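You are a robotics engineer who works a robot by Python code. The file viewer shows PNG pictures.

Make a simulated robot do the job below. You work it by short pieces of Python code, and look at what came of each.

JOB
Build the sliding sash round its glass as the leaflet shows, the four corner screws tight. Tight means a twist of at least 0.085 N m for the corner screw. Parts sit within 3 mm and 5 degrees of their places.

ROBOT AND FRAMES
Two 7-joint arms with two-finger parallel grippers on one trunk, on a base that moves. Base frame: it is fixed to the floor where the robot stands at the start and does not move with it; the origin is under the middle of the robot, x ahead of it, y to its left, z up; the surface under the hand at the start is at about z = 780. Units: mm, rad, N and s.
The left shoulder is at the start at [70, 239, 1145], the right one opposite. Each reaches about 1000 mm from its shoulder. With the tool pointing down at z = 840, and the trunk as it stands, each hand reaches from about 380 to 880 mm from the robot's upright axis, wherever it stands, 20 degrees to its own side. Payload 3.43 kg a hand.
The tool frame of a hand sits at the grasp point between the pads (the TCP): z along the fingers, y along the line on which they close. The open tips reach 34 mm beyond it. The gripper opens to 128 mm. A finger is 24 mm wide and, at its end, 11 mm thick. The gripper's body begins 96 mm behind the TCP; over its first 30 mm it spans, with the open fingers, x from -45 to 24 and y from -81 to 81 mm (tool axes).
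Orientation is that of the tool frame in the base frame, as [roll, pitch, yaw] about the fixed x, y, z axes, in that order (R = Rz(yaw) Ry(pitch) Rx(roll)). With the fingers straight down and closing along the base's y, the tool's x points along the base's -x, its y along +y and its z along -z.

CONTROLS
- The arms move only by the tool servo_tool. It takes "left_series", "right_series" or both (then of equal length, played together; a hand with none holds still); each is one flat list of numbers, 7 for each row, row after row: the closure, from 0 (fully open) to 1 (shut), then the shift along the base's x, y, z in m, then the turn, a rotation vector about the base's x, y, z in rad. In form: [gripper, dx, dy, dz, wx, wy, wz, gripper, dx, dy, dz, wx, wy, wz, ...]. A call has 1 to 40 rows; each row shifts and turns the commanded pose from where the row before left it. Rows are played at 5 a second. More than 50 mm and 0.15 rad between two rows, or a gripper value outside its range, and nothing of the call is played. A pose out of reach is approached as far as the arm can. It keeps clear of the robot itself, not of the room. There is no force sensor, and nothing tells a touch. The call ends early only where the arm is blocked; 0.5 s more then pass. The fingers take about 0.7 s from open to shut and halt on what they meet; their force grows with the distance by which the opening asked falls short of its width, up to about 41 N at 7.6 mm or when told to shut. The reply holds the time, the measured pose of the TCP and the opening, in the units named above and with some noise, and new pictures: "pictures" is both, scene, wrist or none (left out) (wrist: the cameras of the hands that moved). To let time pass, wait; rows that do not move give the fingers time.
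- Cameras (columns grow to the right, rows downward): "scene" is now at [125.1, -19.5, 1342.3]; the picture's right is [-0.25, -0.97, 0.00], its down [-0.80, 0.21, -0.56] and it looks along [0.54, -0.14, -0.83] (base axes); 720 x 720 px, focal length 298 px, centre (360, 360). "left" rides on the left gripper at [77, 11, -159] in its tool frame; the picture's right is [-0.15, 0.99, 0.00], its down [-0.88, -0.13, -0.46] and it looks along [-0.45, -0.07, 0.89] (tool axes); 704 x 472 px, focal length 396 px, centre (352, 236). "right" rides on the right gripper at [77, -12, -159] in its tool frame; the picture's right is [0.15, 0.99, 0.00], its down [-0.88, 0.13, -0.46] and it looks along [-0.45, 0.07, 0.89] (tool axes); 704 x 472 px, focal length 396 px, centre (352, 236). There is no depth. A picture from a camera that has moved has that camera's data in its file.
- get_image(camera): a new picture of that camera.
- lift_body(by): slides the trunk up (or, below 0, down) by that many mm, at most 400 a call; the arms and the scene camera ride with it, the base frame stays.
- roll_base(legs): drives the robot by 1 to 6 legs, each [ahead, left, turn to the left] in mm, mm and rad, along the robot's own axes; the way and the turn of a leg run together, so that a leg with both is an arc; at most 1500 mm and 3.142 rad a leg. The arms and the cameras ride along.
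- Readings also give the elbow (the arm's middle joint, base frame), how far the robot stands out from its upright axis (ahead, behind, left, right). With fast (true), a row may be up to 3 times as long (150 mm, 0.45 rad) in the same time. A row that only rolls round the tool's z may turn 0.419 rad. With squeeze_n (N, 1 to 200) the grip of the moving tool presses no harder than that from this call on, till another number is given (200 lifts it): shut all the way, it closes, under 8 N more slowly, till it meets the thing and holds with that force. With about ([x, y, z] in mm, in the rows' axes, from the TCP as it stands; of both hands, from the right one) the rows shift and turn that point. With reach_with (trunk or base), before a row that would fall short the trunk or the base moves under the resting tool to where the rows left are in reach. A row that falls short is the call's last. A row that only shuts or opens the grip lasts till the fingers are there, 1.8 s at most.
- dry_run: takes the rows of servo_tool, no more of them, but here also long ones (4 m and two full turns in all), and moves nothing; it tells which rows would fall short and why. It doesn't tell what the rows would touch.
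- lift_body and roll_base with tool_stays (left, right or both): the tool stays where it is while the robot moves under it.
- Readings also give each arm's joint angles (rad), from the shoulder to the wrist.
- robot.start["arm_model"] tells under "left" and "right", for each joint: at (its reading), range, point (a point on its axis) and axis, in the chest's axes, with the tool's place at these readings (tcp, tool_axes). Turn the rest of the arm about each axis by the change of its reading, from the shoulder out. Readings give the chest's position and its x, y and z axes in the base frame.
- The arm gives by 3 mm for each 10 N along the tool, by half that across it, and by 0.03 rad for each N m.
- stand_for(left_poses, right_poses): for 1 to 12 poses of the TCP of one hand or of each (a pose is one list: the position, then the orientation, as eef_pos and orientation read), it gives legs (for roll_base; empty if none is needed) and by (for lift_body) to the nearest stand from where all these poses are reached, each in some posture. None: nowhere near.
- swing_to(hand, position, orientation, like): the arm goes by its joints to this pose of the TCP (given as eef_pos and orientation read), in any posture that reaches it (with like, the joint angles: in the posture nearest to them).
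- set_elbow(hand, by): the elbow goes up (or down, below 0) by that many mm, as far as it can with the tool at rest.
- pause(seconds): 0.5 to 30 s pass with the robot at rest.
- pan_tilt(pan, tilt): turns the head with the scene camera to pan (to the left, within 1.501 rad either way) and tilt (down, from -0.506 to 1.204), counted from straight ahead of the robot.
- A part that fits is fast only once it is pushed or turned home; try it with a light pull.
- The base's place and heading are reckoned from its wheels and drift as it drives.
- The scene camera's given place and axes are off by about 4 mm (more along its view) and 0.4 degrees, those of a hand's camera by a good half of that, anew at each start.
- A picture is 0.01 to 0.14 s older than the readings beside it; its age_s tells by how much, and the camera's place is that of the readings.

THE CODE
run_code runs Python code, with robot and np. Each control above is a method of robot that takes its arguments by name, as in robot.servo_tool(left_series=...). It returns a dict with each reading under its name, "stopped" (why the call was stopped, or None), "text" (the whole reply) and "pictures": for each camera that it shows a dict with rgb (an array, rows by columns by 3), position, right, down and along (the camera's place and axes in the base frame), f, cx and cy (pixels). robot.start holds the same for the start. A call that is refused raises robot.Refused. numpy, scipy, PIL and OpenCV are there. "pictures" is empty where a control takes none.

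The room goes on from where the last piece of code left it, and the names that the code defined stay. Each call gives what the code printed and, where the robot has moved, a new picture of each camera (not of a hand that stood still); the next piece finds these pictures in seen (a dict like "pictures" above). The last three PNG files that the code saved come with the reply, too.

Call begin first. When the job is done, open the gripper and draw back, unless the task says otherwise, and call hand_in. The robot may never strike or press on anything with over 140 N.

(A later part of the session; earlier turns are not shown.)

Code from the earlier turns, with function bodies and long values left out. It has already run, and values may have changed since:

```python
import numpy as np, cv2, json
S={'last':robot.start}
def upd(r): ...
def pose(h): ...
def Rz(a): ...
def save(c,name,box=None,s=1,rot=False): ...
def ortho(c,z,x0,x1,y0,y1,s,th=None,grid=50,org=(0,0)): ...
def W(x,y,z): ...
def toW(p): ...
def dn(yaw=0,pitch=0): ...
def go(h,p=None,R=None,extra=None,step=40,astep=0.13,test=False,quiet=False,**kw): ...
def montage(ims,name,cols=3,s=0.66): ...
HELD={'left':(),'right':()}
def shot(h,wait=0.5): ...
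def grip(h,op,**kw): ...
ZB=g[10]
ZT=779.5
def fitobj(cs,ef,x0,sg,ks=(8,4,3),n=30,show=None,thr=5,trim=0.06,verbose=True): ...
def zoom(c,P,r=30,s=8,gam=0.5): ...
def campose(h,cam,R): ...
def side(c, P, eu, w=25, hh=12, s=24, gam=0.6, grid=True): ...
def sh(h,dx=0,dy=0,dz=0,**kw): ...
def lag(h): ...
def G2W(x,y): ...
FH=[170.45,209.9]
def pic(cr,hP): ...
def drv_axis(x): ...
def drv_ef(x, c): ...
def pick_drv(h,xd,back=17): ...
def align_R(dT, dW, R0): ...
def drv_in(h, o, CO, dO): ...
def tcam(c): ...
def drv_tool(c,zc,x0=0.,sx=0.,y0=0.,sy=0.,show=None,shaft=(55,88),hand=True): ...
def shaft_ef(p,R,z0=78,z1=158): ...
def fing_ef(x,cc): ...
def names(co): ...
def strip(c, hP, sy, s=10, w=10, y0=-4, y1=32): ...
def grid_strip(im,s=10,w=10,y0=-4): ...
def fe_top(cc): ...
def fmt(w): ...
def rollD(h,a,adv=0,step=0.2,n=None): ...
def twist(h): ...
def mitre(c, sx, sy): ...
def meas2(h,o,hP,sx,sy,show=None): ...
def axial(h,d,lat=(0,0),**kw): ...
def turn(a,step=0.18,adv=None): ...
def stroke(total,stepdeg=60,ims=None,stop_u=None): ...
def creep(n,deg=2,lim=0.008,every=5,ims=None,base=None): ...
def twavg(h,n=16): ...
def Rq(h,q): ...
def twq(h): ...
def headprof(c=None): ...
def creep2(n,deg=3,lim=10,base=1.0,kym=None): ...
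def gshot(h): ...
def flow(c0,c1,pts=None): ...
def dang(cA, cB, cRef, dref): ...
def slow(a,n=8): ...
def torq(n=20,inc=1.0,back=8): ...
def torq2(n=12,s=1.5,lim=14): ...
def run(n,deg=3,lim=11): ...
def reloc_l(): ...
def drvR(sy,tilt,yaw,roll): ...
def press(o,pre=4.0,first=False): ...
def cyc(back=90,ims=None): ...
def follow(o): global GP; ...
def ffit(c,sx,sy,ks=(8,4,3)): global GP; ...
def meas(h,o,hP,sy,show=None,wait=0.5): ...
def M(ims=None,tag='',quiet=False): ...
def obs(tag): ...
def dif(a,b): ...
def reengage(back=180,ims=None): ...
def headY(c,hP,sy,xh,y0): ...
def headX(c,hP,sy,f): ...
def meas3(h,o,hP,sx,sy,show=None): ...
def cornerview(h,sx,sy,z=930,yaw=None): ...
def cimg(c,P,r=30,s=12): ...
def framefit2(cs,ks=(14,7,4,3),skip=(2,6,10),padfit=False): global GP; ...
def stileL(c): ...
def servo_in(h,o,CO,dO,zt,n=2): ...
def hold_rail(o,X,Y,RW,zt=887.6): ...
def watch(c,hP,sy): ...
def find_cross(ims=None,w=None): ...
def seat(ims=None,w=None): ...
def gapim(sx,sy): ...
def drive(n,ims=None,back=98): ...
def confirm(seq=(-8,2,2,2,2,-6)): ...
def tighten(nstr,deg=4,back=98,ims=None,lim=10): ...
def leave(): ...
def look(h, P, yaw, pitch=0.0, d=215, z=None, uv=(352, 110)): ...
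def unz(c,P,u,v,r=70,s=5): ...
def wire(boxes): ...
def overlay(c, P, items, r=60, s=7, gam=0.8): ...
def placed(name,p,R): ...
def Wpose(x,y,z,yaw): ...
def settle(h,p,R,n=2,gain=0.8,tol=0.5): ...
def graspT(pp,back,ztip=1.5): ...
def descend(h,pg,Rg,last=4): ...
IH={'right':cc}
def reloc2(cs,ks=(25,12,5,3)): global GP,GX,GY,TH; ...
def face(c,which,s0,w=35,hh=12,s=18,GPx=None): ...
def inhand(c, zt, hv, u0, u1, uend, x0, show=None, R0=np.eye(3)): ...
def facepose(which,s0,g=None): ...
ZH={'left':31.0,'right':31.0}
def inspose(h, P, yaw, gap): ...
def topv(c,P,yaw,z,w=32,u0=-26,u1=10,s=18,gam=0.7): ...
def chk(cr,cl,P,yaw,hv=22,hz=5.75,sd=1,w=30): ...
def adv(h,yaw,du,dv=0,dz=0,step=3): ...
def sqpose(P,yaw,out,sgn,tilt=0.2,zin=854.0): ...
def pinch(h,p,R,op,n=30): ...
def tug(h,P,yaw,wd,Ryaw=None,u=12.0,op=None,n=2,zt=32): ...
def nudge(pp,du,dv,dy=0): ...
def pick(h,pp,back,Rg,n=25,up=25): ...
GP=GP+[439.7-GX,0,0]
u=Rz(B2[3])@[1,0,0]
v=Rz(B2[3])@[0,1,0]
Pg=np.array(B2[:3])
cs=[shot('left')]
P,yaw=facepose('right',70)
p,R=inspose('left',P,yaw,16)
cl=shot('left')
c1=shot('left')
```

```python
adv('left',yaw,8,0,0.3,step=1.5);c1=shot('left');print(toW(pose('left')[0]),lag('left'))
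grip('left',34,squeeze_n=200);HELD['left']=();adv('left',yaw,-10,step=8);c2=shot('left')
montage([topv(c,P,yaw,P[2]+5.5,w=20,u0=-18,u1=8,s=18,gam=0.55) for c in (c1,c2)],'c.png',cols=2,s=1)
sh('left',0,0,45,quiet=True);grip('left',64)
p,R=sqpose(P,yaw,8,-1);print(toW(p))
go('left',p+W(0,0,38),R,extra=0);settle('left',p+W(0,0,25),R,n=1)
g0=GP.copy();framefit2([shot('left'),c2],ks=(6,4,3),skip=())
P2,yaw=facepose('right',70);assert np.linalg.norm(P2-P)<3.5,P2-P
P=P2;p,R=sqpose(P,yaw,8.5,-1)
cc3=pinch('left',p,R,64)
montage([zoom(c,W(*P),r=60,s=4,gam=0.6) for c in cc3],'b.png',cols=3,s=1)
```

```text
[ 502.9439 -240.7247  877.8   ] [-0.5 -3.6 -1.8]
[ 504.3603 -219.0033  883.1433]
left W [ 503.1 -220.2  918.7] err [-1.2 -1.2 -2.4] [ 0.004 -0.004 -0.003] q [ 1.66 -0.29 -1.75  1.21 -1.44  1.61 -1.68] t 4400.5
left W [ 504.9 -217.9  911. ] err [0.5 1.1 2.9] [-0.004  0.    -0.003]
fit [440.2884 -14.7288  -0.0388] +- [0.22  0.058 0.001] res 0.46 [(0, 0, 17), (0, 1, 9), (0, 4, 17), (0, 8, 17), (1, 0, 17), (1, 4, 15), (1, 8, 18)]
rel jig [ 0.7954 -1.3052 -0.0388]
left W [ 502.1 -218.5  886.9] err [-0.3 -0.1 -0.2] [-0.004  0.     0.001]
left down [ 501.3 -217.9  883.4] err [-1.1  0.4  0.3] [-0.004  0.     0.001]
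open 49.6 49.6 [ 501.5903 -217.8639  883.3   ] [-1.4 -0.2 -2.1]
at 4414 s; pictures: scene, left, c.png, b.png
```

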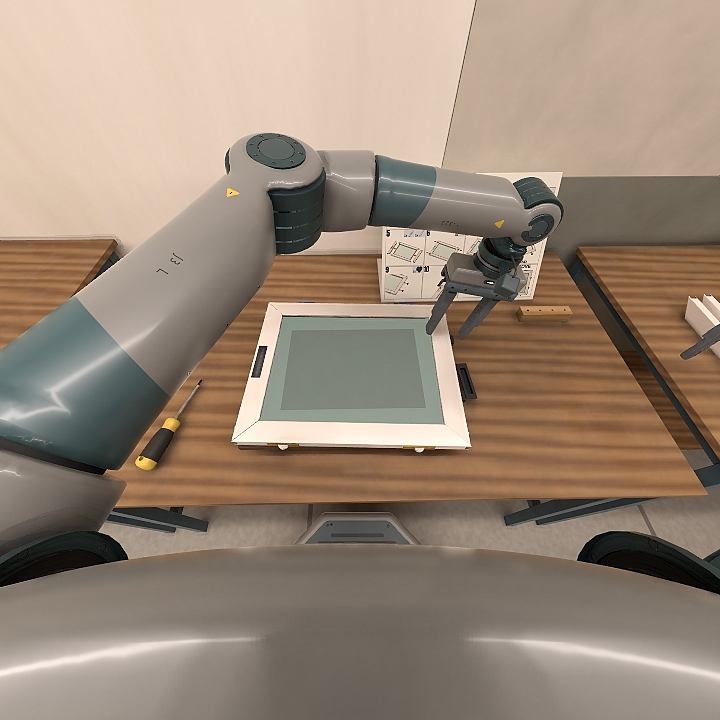

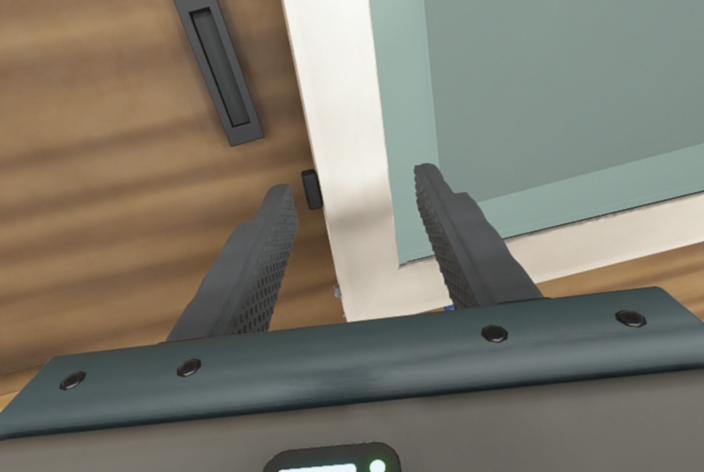

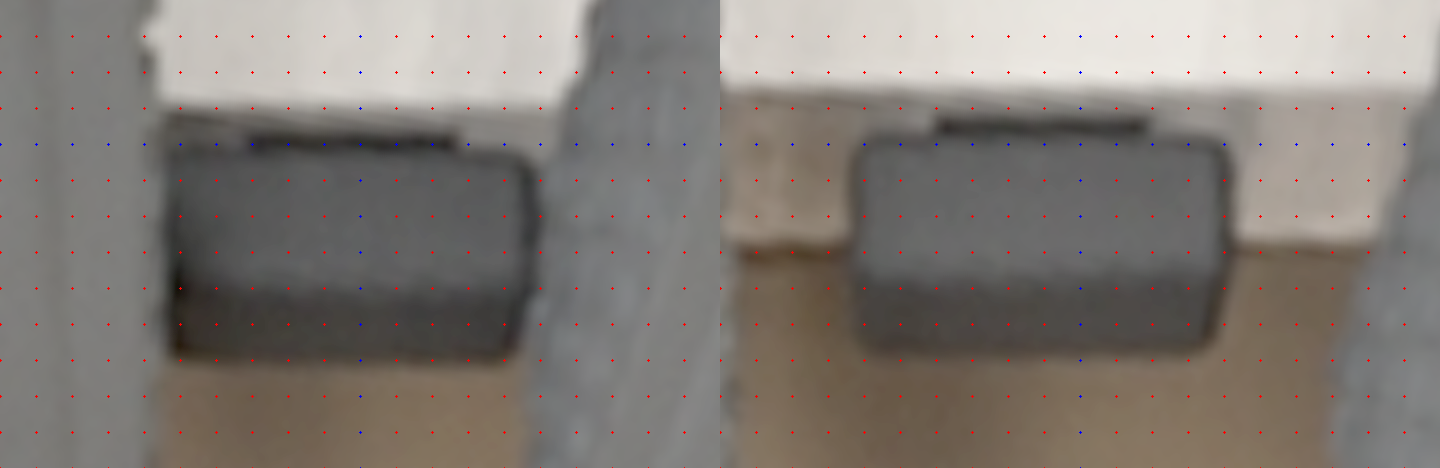

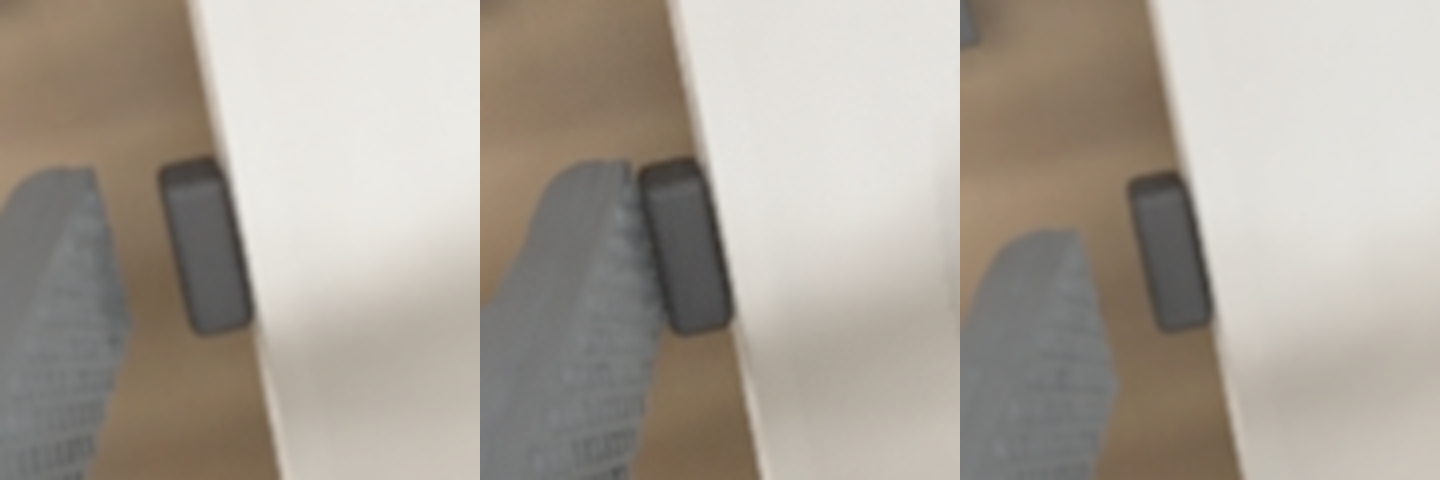

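```python
framefit2([cc3[2]],ks=(6,4,3),skip=());P,yaw=facepose('right',70)
tug('left',P,yaw,21.5,u=14)
sh('left',0,0,60,quiet=True);grip('left',60)
go('left',W(432,-285,900),dn(np.pi/2,0.1),extra=0,quiet=True);cP1=shot('left')
go('left',W(450,-272,905),dn(0,-0.1),extra=0,quiet=True);cP2=shot('left')
save(np.hstack([ortho(c,ZT+13,370,490,-305,-235,8,grid=10) for c in (cP1,cP2)]),'b.png')
```

```text
fit [440.5165 -15.0725  -0.0377] +- [0.233 0.109 0.002] res 0.36 [(0, 0, 17), (0, 1, 8), (0, 4, 17), (0, 8, 17)]
rel jig [ 1.0235 -1.6488 -0.0377]
left W [ 501.  -246.   879.8] err [-0.9  0.5 -0.7] [ 0.004 -0.007  0.004]
held 22.1 [-1.2 -0.6 -2.3]
22.1 [-1.4 -0.4 -2. ]
22.2 [-1.8  1.8 -2.4]
at 4435 s; pictures: scene, left, a.png, b.png
```

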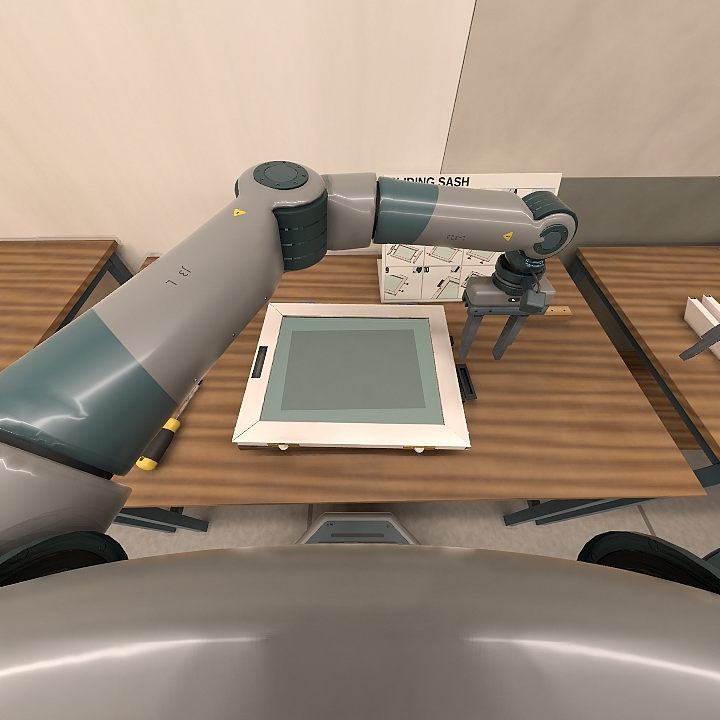

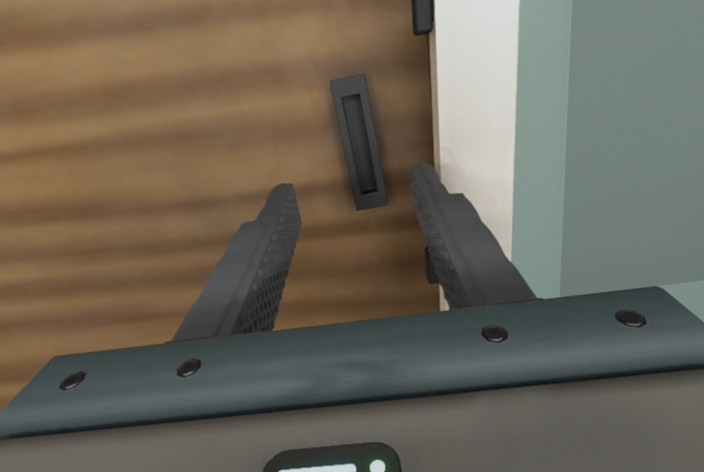

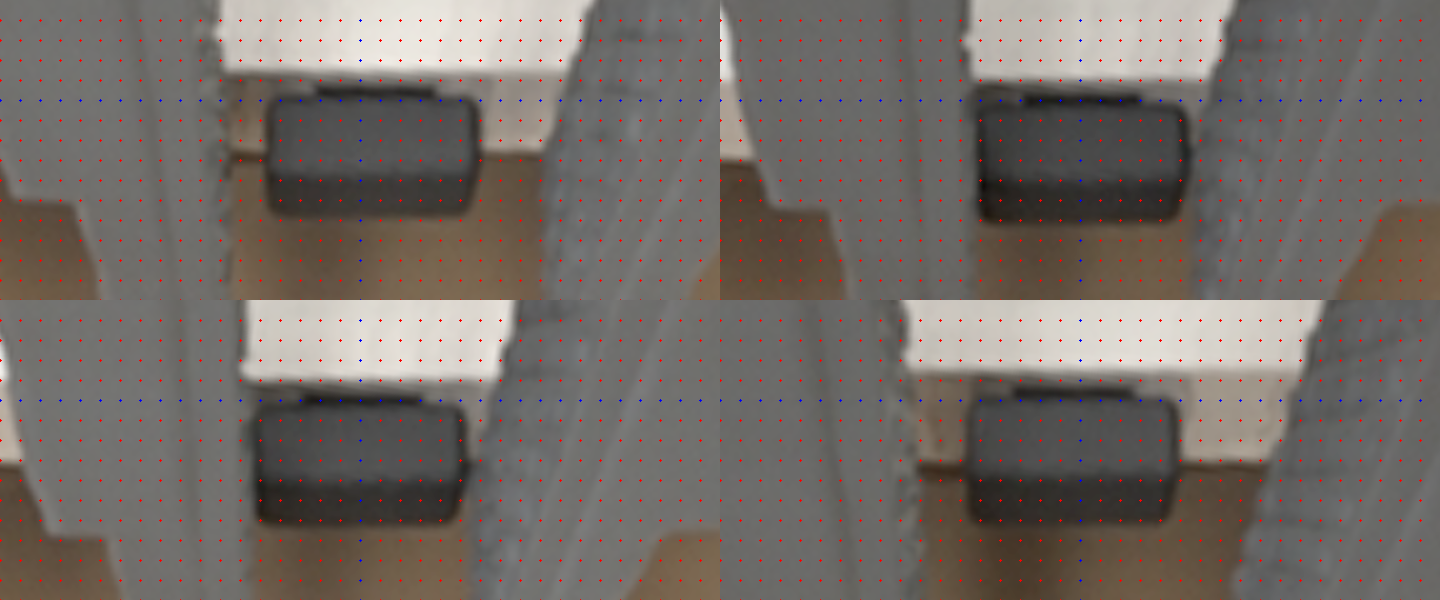

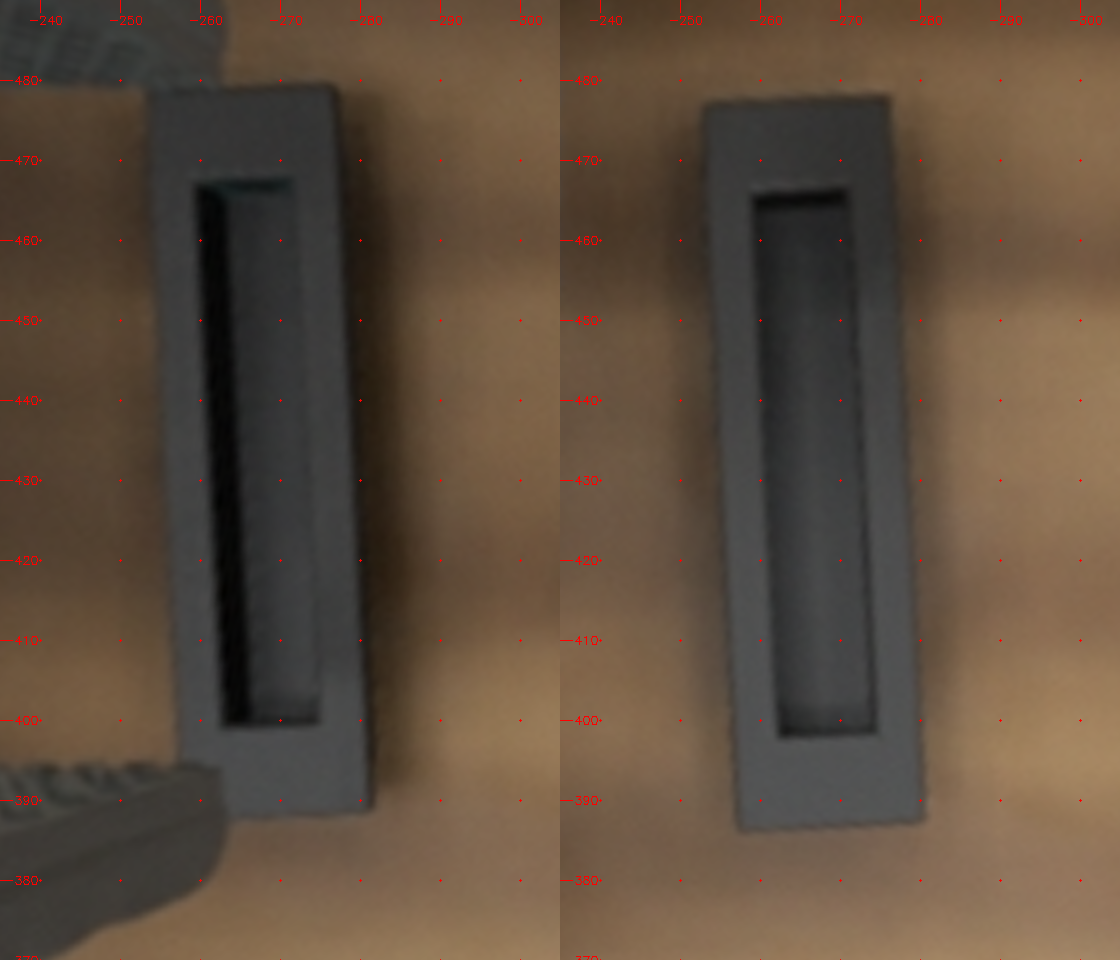

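```python
go('left',W(450,-60,960),dn(0.0),extra=0,quiet=True)
grip('right',90)
for cam,yw,pit in [((380,-500,915),1.1,0.9),((350,-490,920),0.9,0.85),((330,-480,930),0.7,0.8)]:
    pr,Rr_=campose('right',W(*cam),dn(yw,pit));print(toW(pr))
    if go('right',pr,Rr_,test=True): break
else: raise RuntimeError
go('right',W(380,-480,980),dn(0.3,0.3),extra=0,quiet=True)
go('right',pr,Rr_,extra=0);c2=shot('right')
PP=[433.3,-267.0,ZT+6,0.047]
u=Rz(PP[3])@[1,0,0];v=Rz(PP[3])@[0,1,0];Pg=np.array(PP[:3])
save(np.vstack([side(c2,Pg-11.6*v,u,w=52,hh=12,s=16,gam=0.45),side(c2,Pg-8.8*v,u,w=52,hh=12,s=16,gam=0.45)]),'a.png')
```

```text
[ 446.3366 -339.2799  876.4686]
extra 0 right hand would fall short: row 13, 14, 15, 16, 17, 18, 19 (row 13: joint 3, 7 at its end (1 is at the shoulder); short by 7.0 mm and 0.07 rad; another posture of the arm reaches the last pose; with reach_with the robot looks for a place from which the rows are in reach)
ok extra 1
extra 0 right hand would fall short: row 3, 4, 5, 6, 7, 8 (row 3: joint 7 at its end (1 is at the shoulder); short by 18.0 mm and 0.105 rad; another posture of the arm reaches the last pose; with reach_with the robot looks for a place from which the rows are in reach)
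Traceback (most recent call last):
  File "code378", line 8, in <module>
    go('right',pr,Rr_,extra=0);c2=shot('right')
    ~~^^^^^^^^^^^^^^^^^^^^^^^^
  File "code15", line 34, in go
    raise RuntimeError('not in reach')
RuntimeError: not in reach
at 4441 s; pictures: scene, right, left
```

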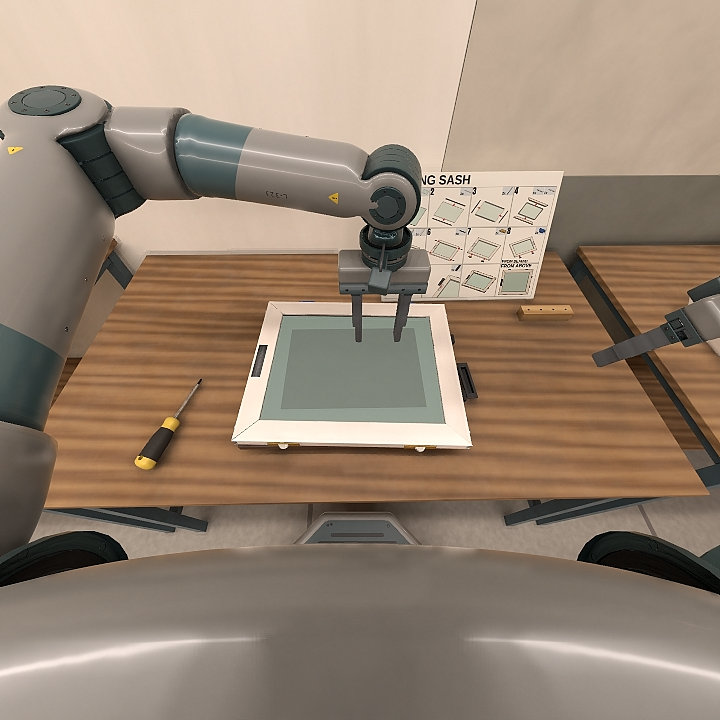

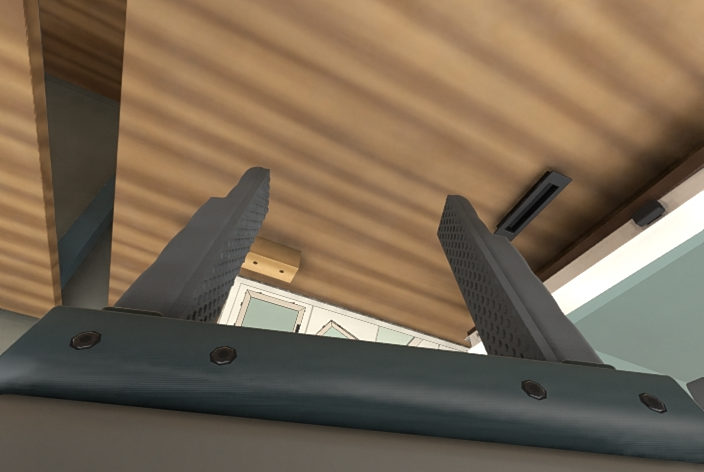

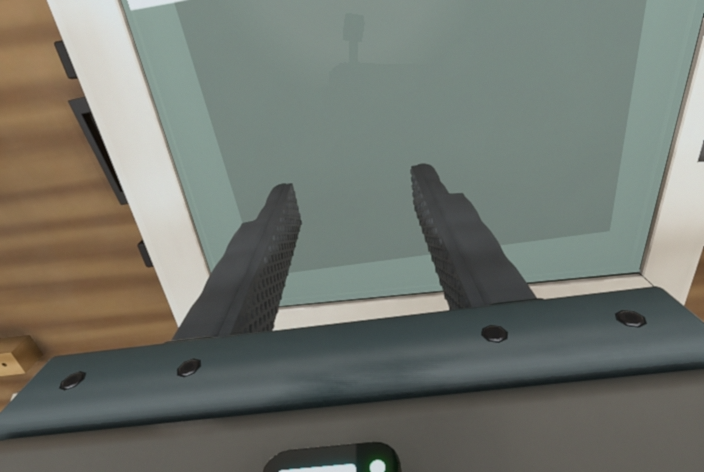

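```python
for cam,yw,pit in [((330,-480,915),0.55,0.85),((300,-450,915),0.4,0.85),((290,-430,925),0.3,0.75)]:
    pr,Rr_=campose('right',W(*cam),dn(yw,pit));print(toW(pr))
    if toW(pr)[2]>850 and go('right',pr,Rr_,extra=0,test=True): break
else: raise RuntimeError
go('right',pr,Rr_,extra=0);c2=shot('right')
PP=[433.3,-267.0,ZT+6,0.047]
u=Rz(PP[3])@[1,0,0];v=Rz(PP[3])@[0,1,0];Pg=np.array(PP[:3])
save(np.vstack([side(c2,Pg-11.6*v,u,w=52,hh=12,s=16,gam=0.45),side(c2,Pg-8.8*v,u,w=52,hh=12,s=16,gam=0.45)]),'a.png')
```

```text
[ 468.7335 -378.7753  867.8541]
ok extra 0
right W [ 469.2 -379.7  870.2] err [ 0.5 -0.9  2.3] [0.002 0.001 0.007] q [ 1.9   1.51 -2.37  2.31 -2.4   0.43 -2.48] t 4443.0
at 4444 s; pictures: scene, right, a.png
```

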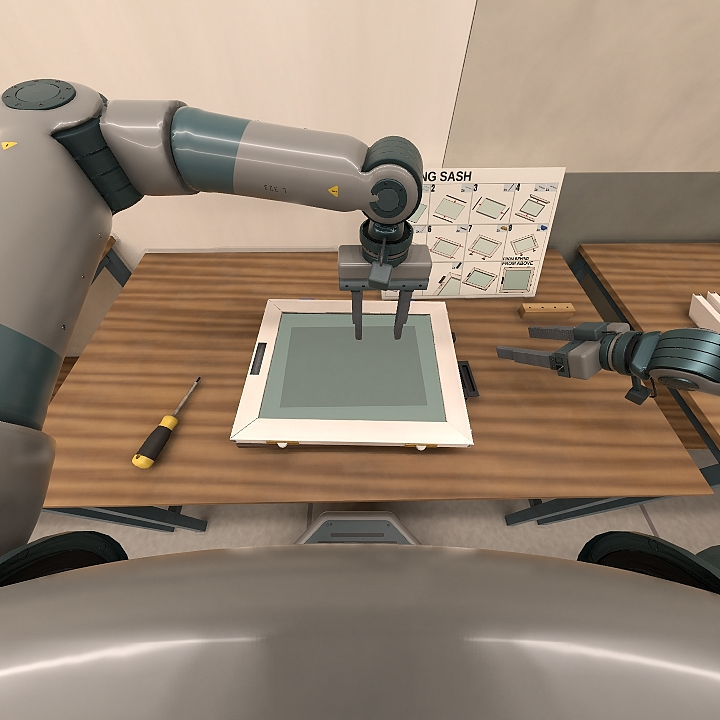

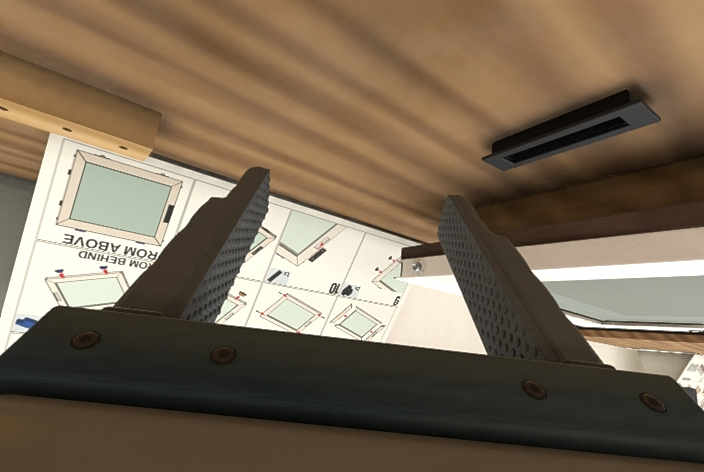

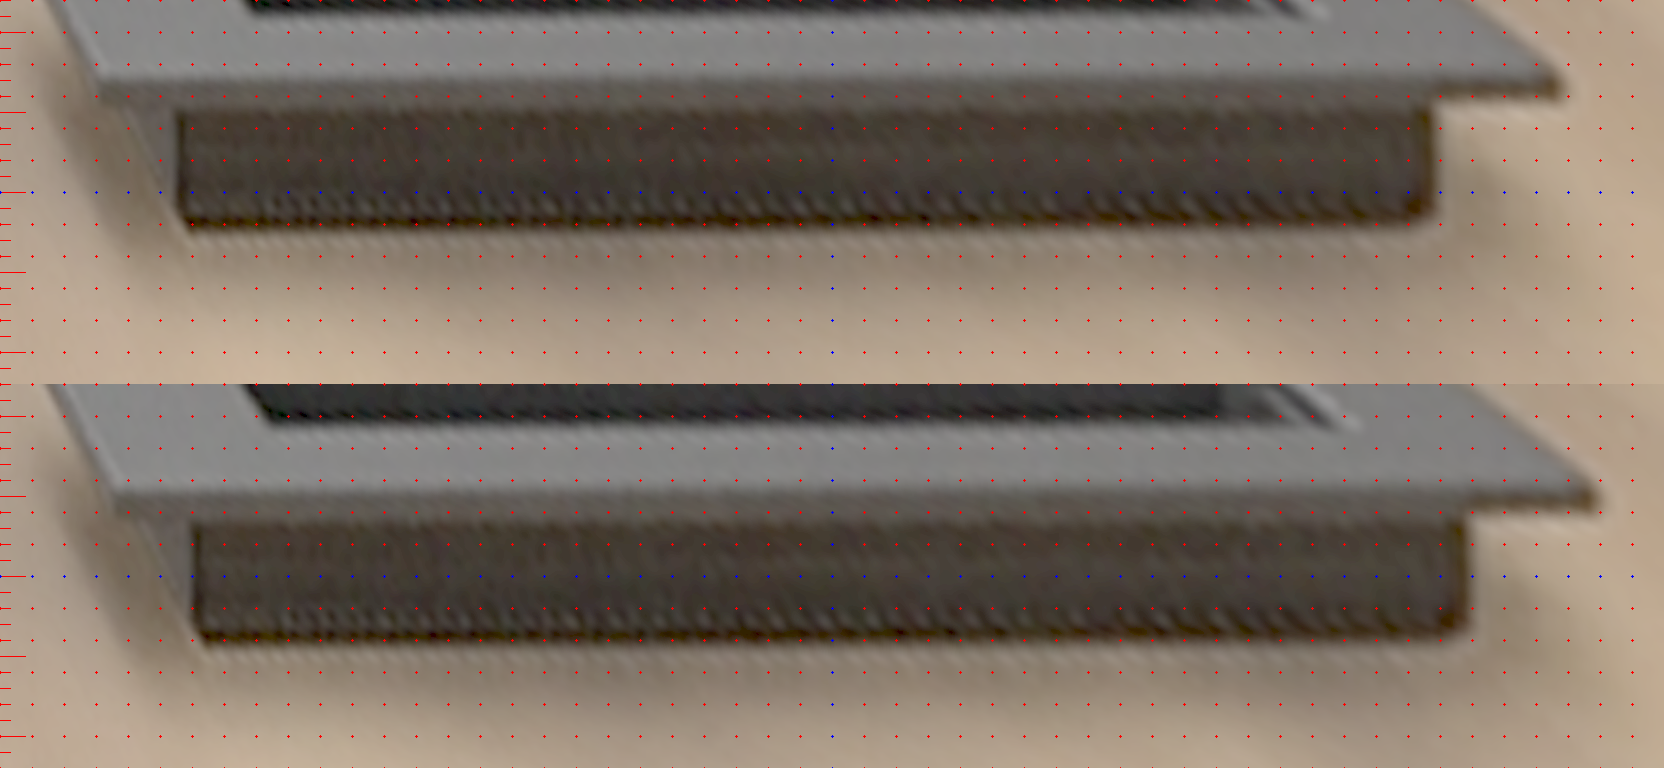

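```python
go('right',W(380,-480,980),dn(0.3,0.3),extra=0,quiet=True)
go('right',W(330,-570,1010),dn(-1.2),extra=0,quiet=True)
grip('left',33)
PP=[433.2,-267.0,ZT+12,0.047]
def pullwire(p,R):
    E=[]
    for hu,hv,z0,z1 in [(45.5,11.6,-2,0),(34,6,0,0)]:
        C=[np.array([u,v,z]) for u in (-hu,hu) for v in (-hv,hv) for z in (z0,z1)]
        E+=[(p+R@C[i],p+R@C[i|b]) for i in range(8) for b in (1,2,4) if not i&b]
    return E
Rg=dn(PP[3]);pg=graspT(PP,0,ztip=7)
go('left',pg+W(0,-3,110),Rg,extra=0,quiet=True);go('left',pg+W(0,-2,25),Rg,extra=0,quiet=True,step=20);settle('left',pg+W(0,0,18),Rg)
c=shot('left');p,R=Wpose(*PP)
save(overlay(c,p,[(pullwire(p,R),(255,0,0))],r=100,s=5,gam=0.6),'a.png')
```

```text
left W [ 433.  -267.8  840.4] err [-0.2 -0.8  1.2] [ 0.001  0.    -0.003]
at 4454 s; pictures: scene, right, left, a.png
```

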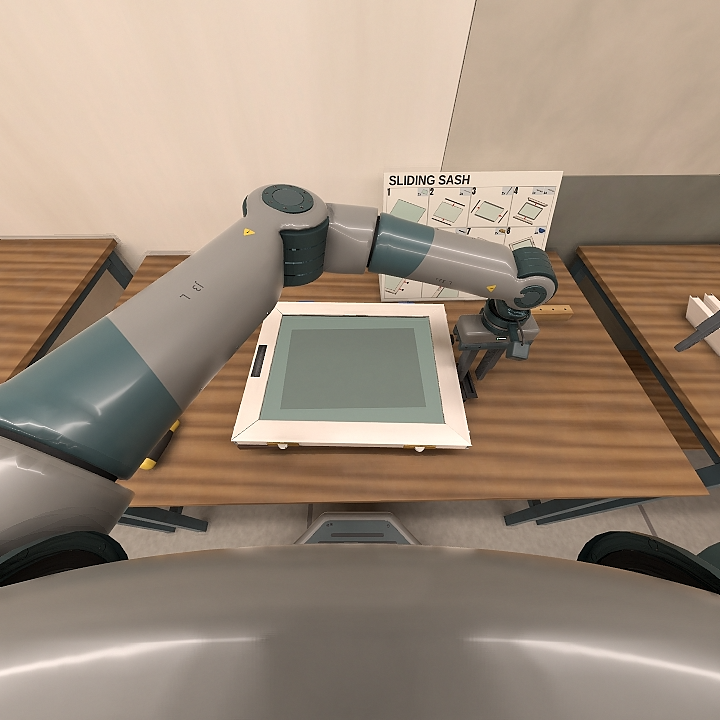

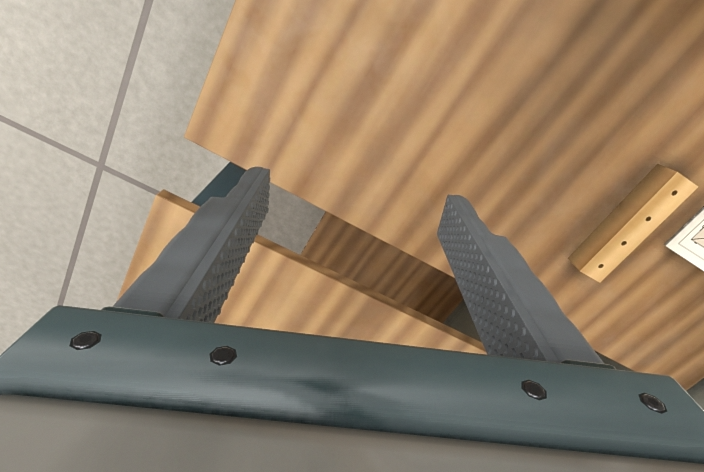

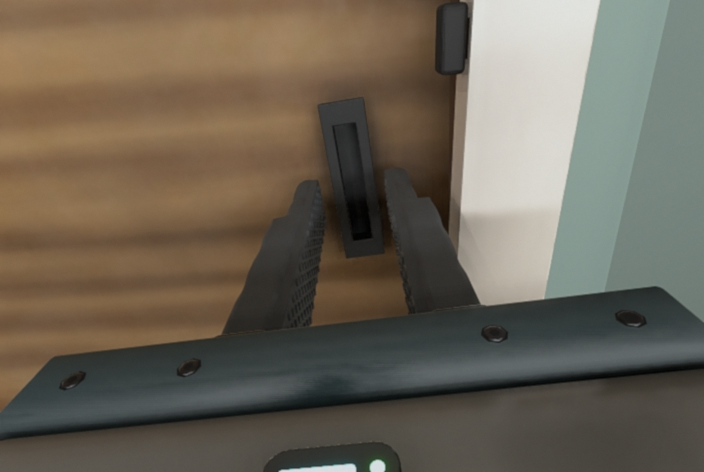

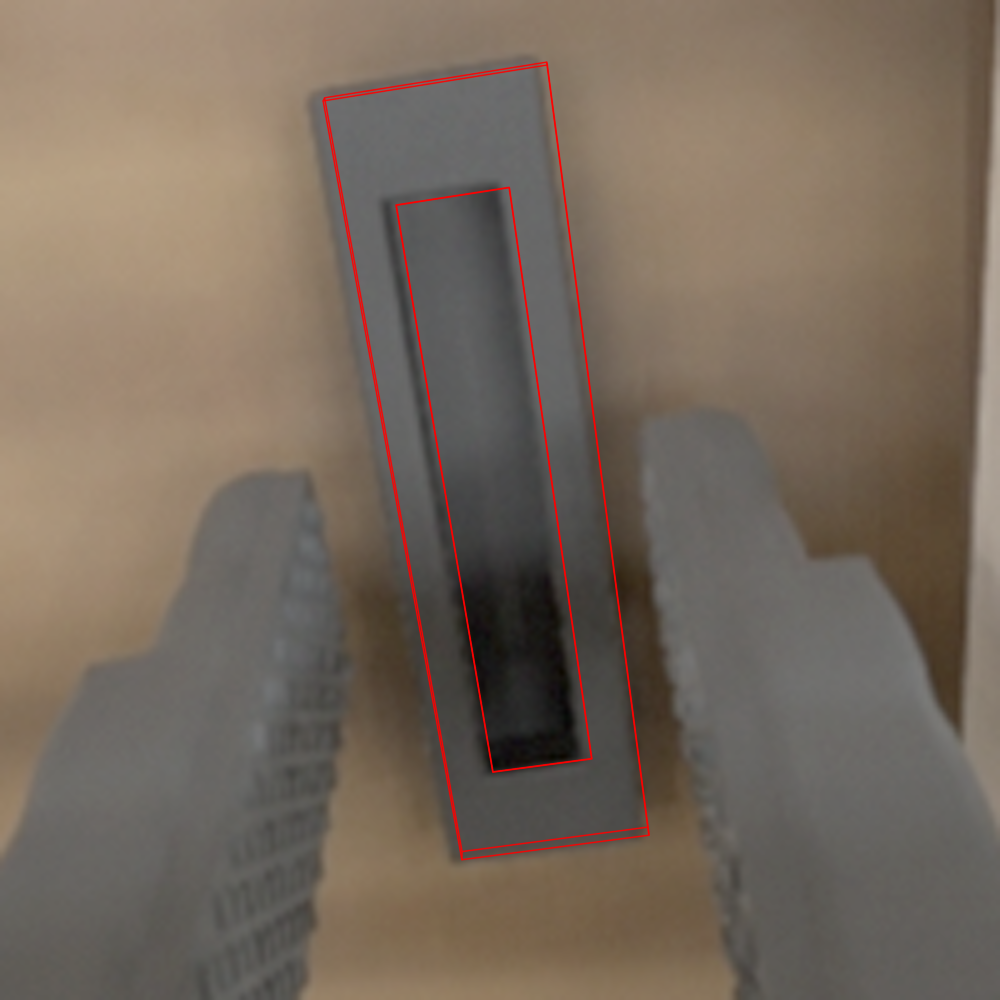

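```python
nudge(PP,-0.4,-1.1);pg=graspT(PP,0,ztip=7)
descend('left',pg,Rg);z=[pose('left')[0][2]];ca=shot('left',0)
print(grip('left',0,squeeze_n=20));upd(robot.pause(seconds=0.8));z.append(pose('left')[0][2]);print(S['last']['left_opening'],toW(pose('left')[0]),z)
cb=shot('left',0);ZH['left']=np.mean(z+[pg[2]])-PP[2]
sh('left',0,-3,25,step=12,quiet=True);cc=shot('left');IH['left']=cc
montage([zoom(c,(352,200),r=110,s=2.5,gam=0.6) for c in (ca,cb,cc)],'a.png',cols=3,s=1);print('ZH',ZH['left'])
```

```text
left W [ 433.5 -268.   824.5] err [ 0.7  0.1 -0.7] [0.003 0.004 0.006]
left down [ 433.2 -266.5  821. ] err [ 0.3  1.6 -0.2] [0.003 0.004 0.006]
23.2
23.2 [ 432.8903 -266.0269  820.8   ] [np.float64(821.0), np.float64(820.8)]
ZH 29.5
at 4461 s; pictures: scene, left, a.png
```

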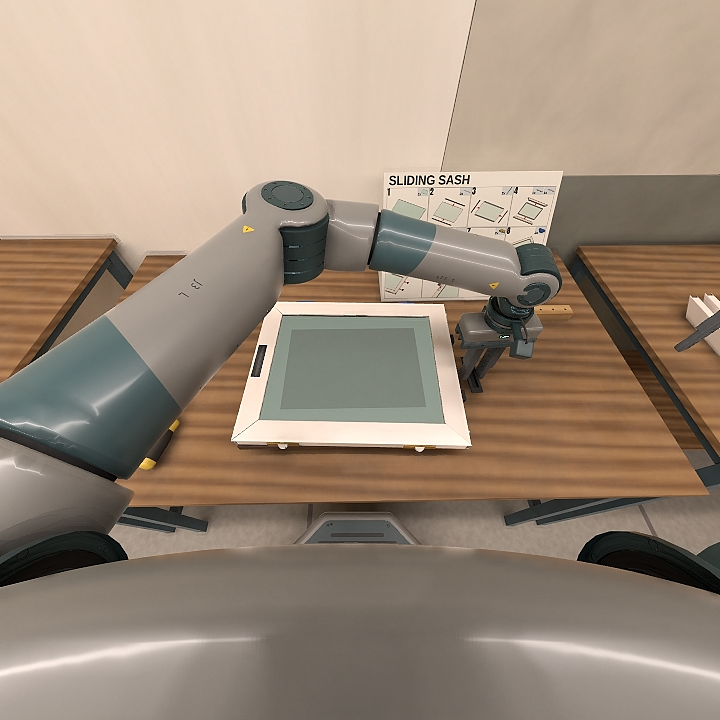

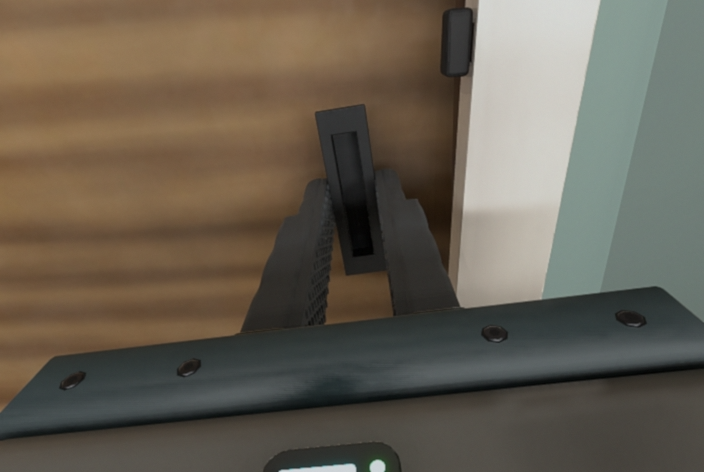

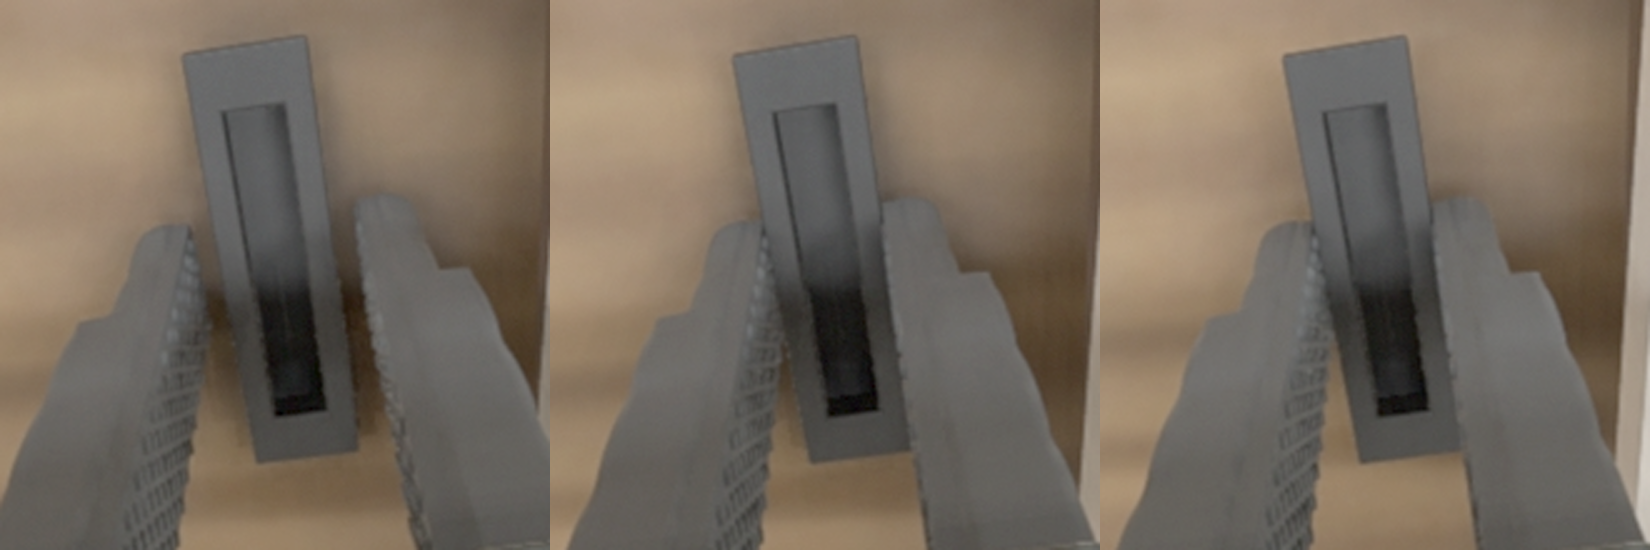

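```python
HELD['left']=([[x,y,z] for x in (-48,48) for y in (-14,14) for z in (28,42)],)
sh('left',0,0,90,quiet=True)
go('left',W(530,178,935),dn(-0.037),extra=0);c=shot('left')
def efp(x,cc):
    def Pt(u,v): return np.array([x[0],x[1],ZH['left']])+Rz(x[2])@[u,v,0]
    return [(Pt(16,-x[3]),Pt(45,-x[3])),(Pt(16,x[3]),Pt(45,x[3])),(Pt(x[4],-11),Pt(x[4],11)),(Pt(-x[4],-10),Pt(-x[4],4)),(Pt(-45,-x[3]),Pt(-25,-x[3]))]
XP=fitobj([tcam(c)],efp,[0,0,0,12,46],[3,3,.05,1,1],ks=(5,3),n=20)
framefit2([c],ks=(8,4,3),skip=())
Q=G2W(0,FH[1]-14);print(Q)
save(topv(c,np.array([*Q,0]),GP[2],ZB+18,w=34,u0=-50,u1=50,s=10),'a.png')
```

```text
left W [529.  178.  933.2] err [-1.   0.  -1.8] [-0.002 -0.001 -0.   ] q [ 1.68  0.74 -1.72  1.96 -1.53  1.47 -1.94] t 4465.1
fit [-0.246   0.317  -0.0047 12.3019 45.9837] +- [0.064 0.06  0.002 0.057 0.064] res 0.03 [(0, 0, 20), (0, 1, 16), (0, 2, 20), (0, 3, 20), (0, 4, 20)]
fit [441.3291 -16.5442  -0.0334] +- [0.17  0.111 0.002] res 0.07 [(0, 1, 15), (0, 2, 4), (0, 10, 12)]
rel jig [ 1.8362 -3.1205 -0.0334]
[447.8722 179.2465]
at 4466 s; pictures: scene, left, a.png
```

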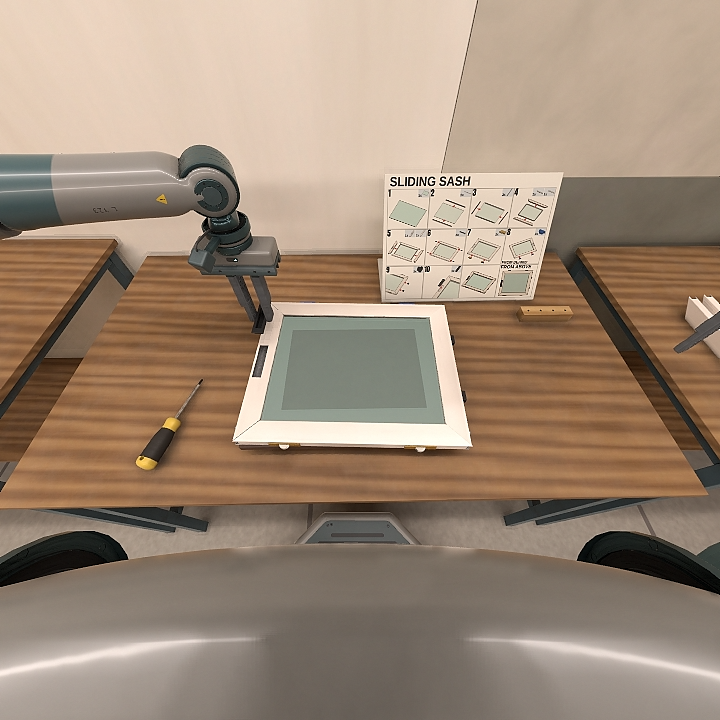

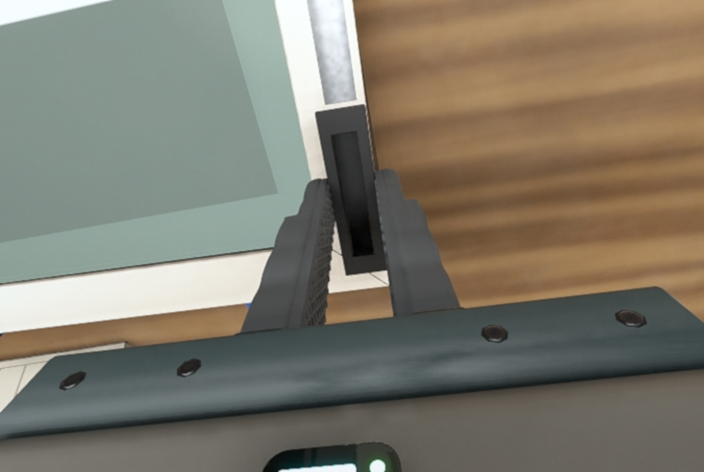

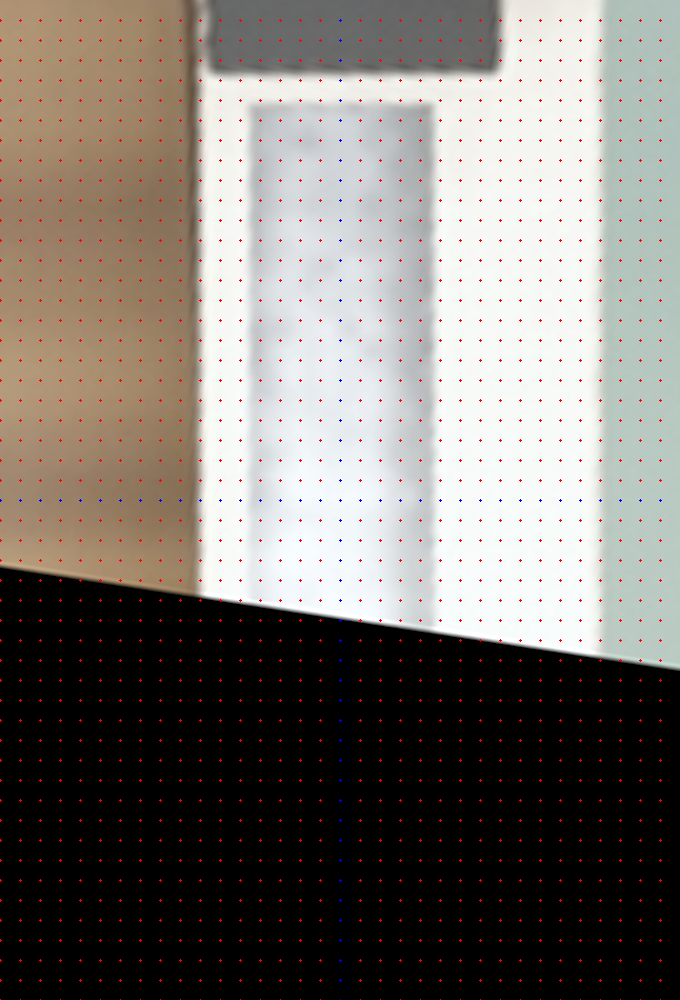

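```python
def pullpose(gap):
    Q=G2W(0,FH[1]-14);R=dn(GP[2])@Rz(-XP[2])
    return W(Q[0],Q[1],ZB+18+gap+12)-R@np.array([XP[0],XP[1],ZH['left']]),R
p,R=pullpose(5);print(toW(p))
go('left',p+W(0,0,25),R,extra=0,quiet=True);go('left',p,R,extra=0,step=10,quiet=True);settle('left',p,R,n=3)
go('right',W(420,-200,1000),dn(0.5,0.2),extra=0,quiet=True)
for cam,yw,pit in [((448,-120,1000),1.5,0.7),((430,-120,1000),1.3,0.7),((400,-115,1000),1.1,0.7)]:
    pr,Rr_=campose('right',W(*cam),dn(yw,pit));print(toW(pr))
    if go('right',pr,Rr_,extra=0,test=True): break
else: raise RuntimeError
go('right',pr,Rr_,extra=0);cr=shot('right');cl=shot('left',0)
def pchk(cl,cr):
    Q=np.array([*G2W(0,FH[1]-14),ZB+18]);u=Rz(GP[2])@[1,0,0];v=Rz(GP[2])@[0,1,0]
    save(side(cr,Q-9*v+[0,0,4],u,w=52,hh=14,s=16,gam=0.7),'a.png')
    t=toW(cl['tcp'][0])[2]-ZH['left']
    save(np.hstack([topv(cl,Q,GP[2],ZB+18,w=30,u0=-70,u1=-20,s=12),topv(cl,Q,GP[2],t,w=30,u0=-70,u1=-20,s=12)]),'b.png')
pchk(cl,cr)
```

```text
[447.6143 178.9391 903.9592]
left W [448.4 179.2 903.2] err [ 0.8  0.3 -0.8] [-0.001  0.001  0.002]
[445.7268  42.7836 927.8023]
ok extra 0
right W [446.2  44.1 930.7] err [0.5 1.3 2.9] [-0.002 -0.001  0.006] q [ 1.56  0.52 -1.73  2.15 -1.8   0.75 -2.96] t 4476.5
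at 4477 s; pictures: scene, right, left, a.png, b.png
```

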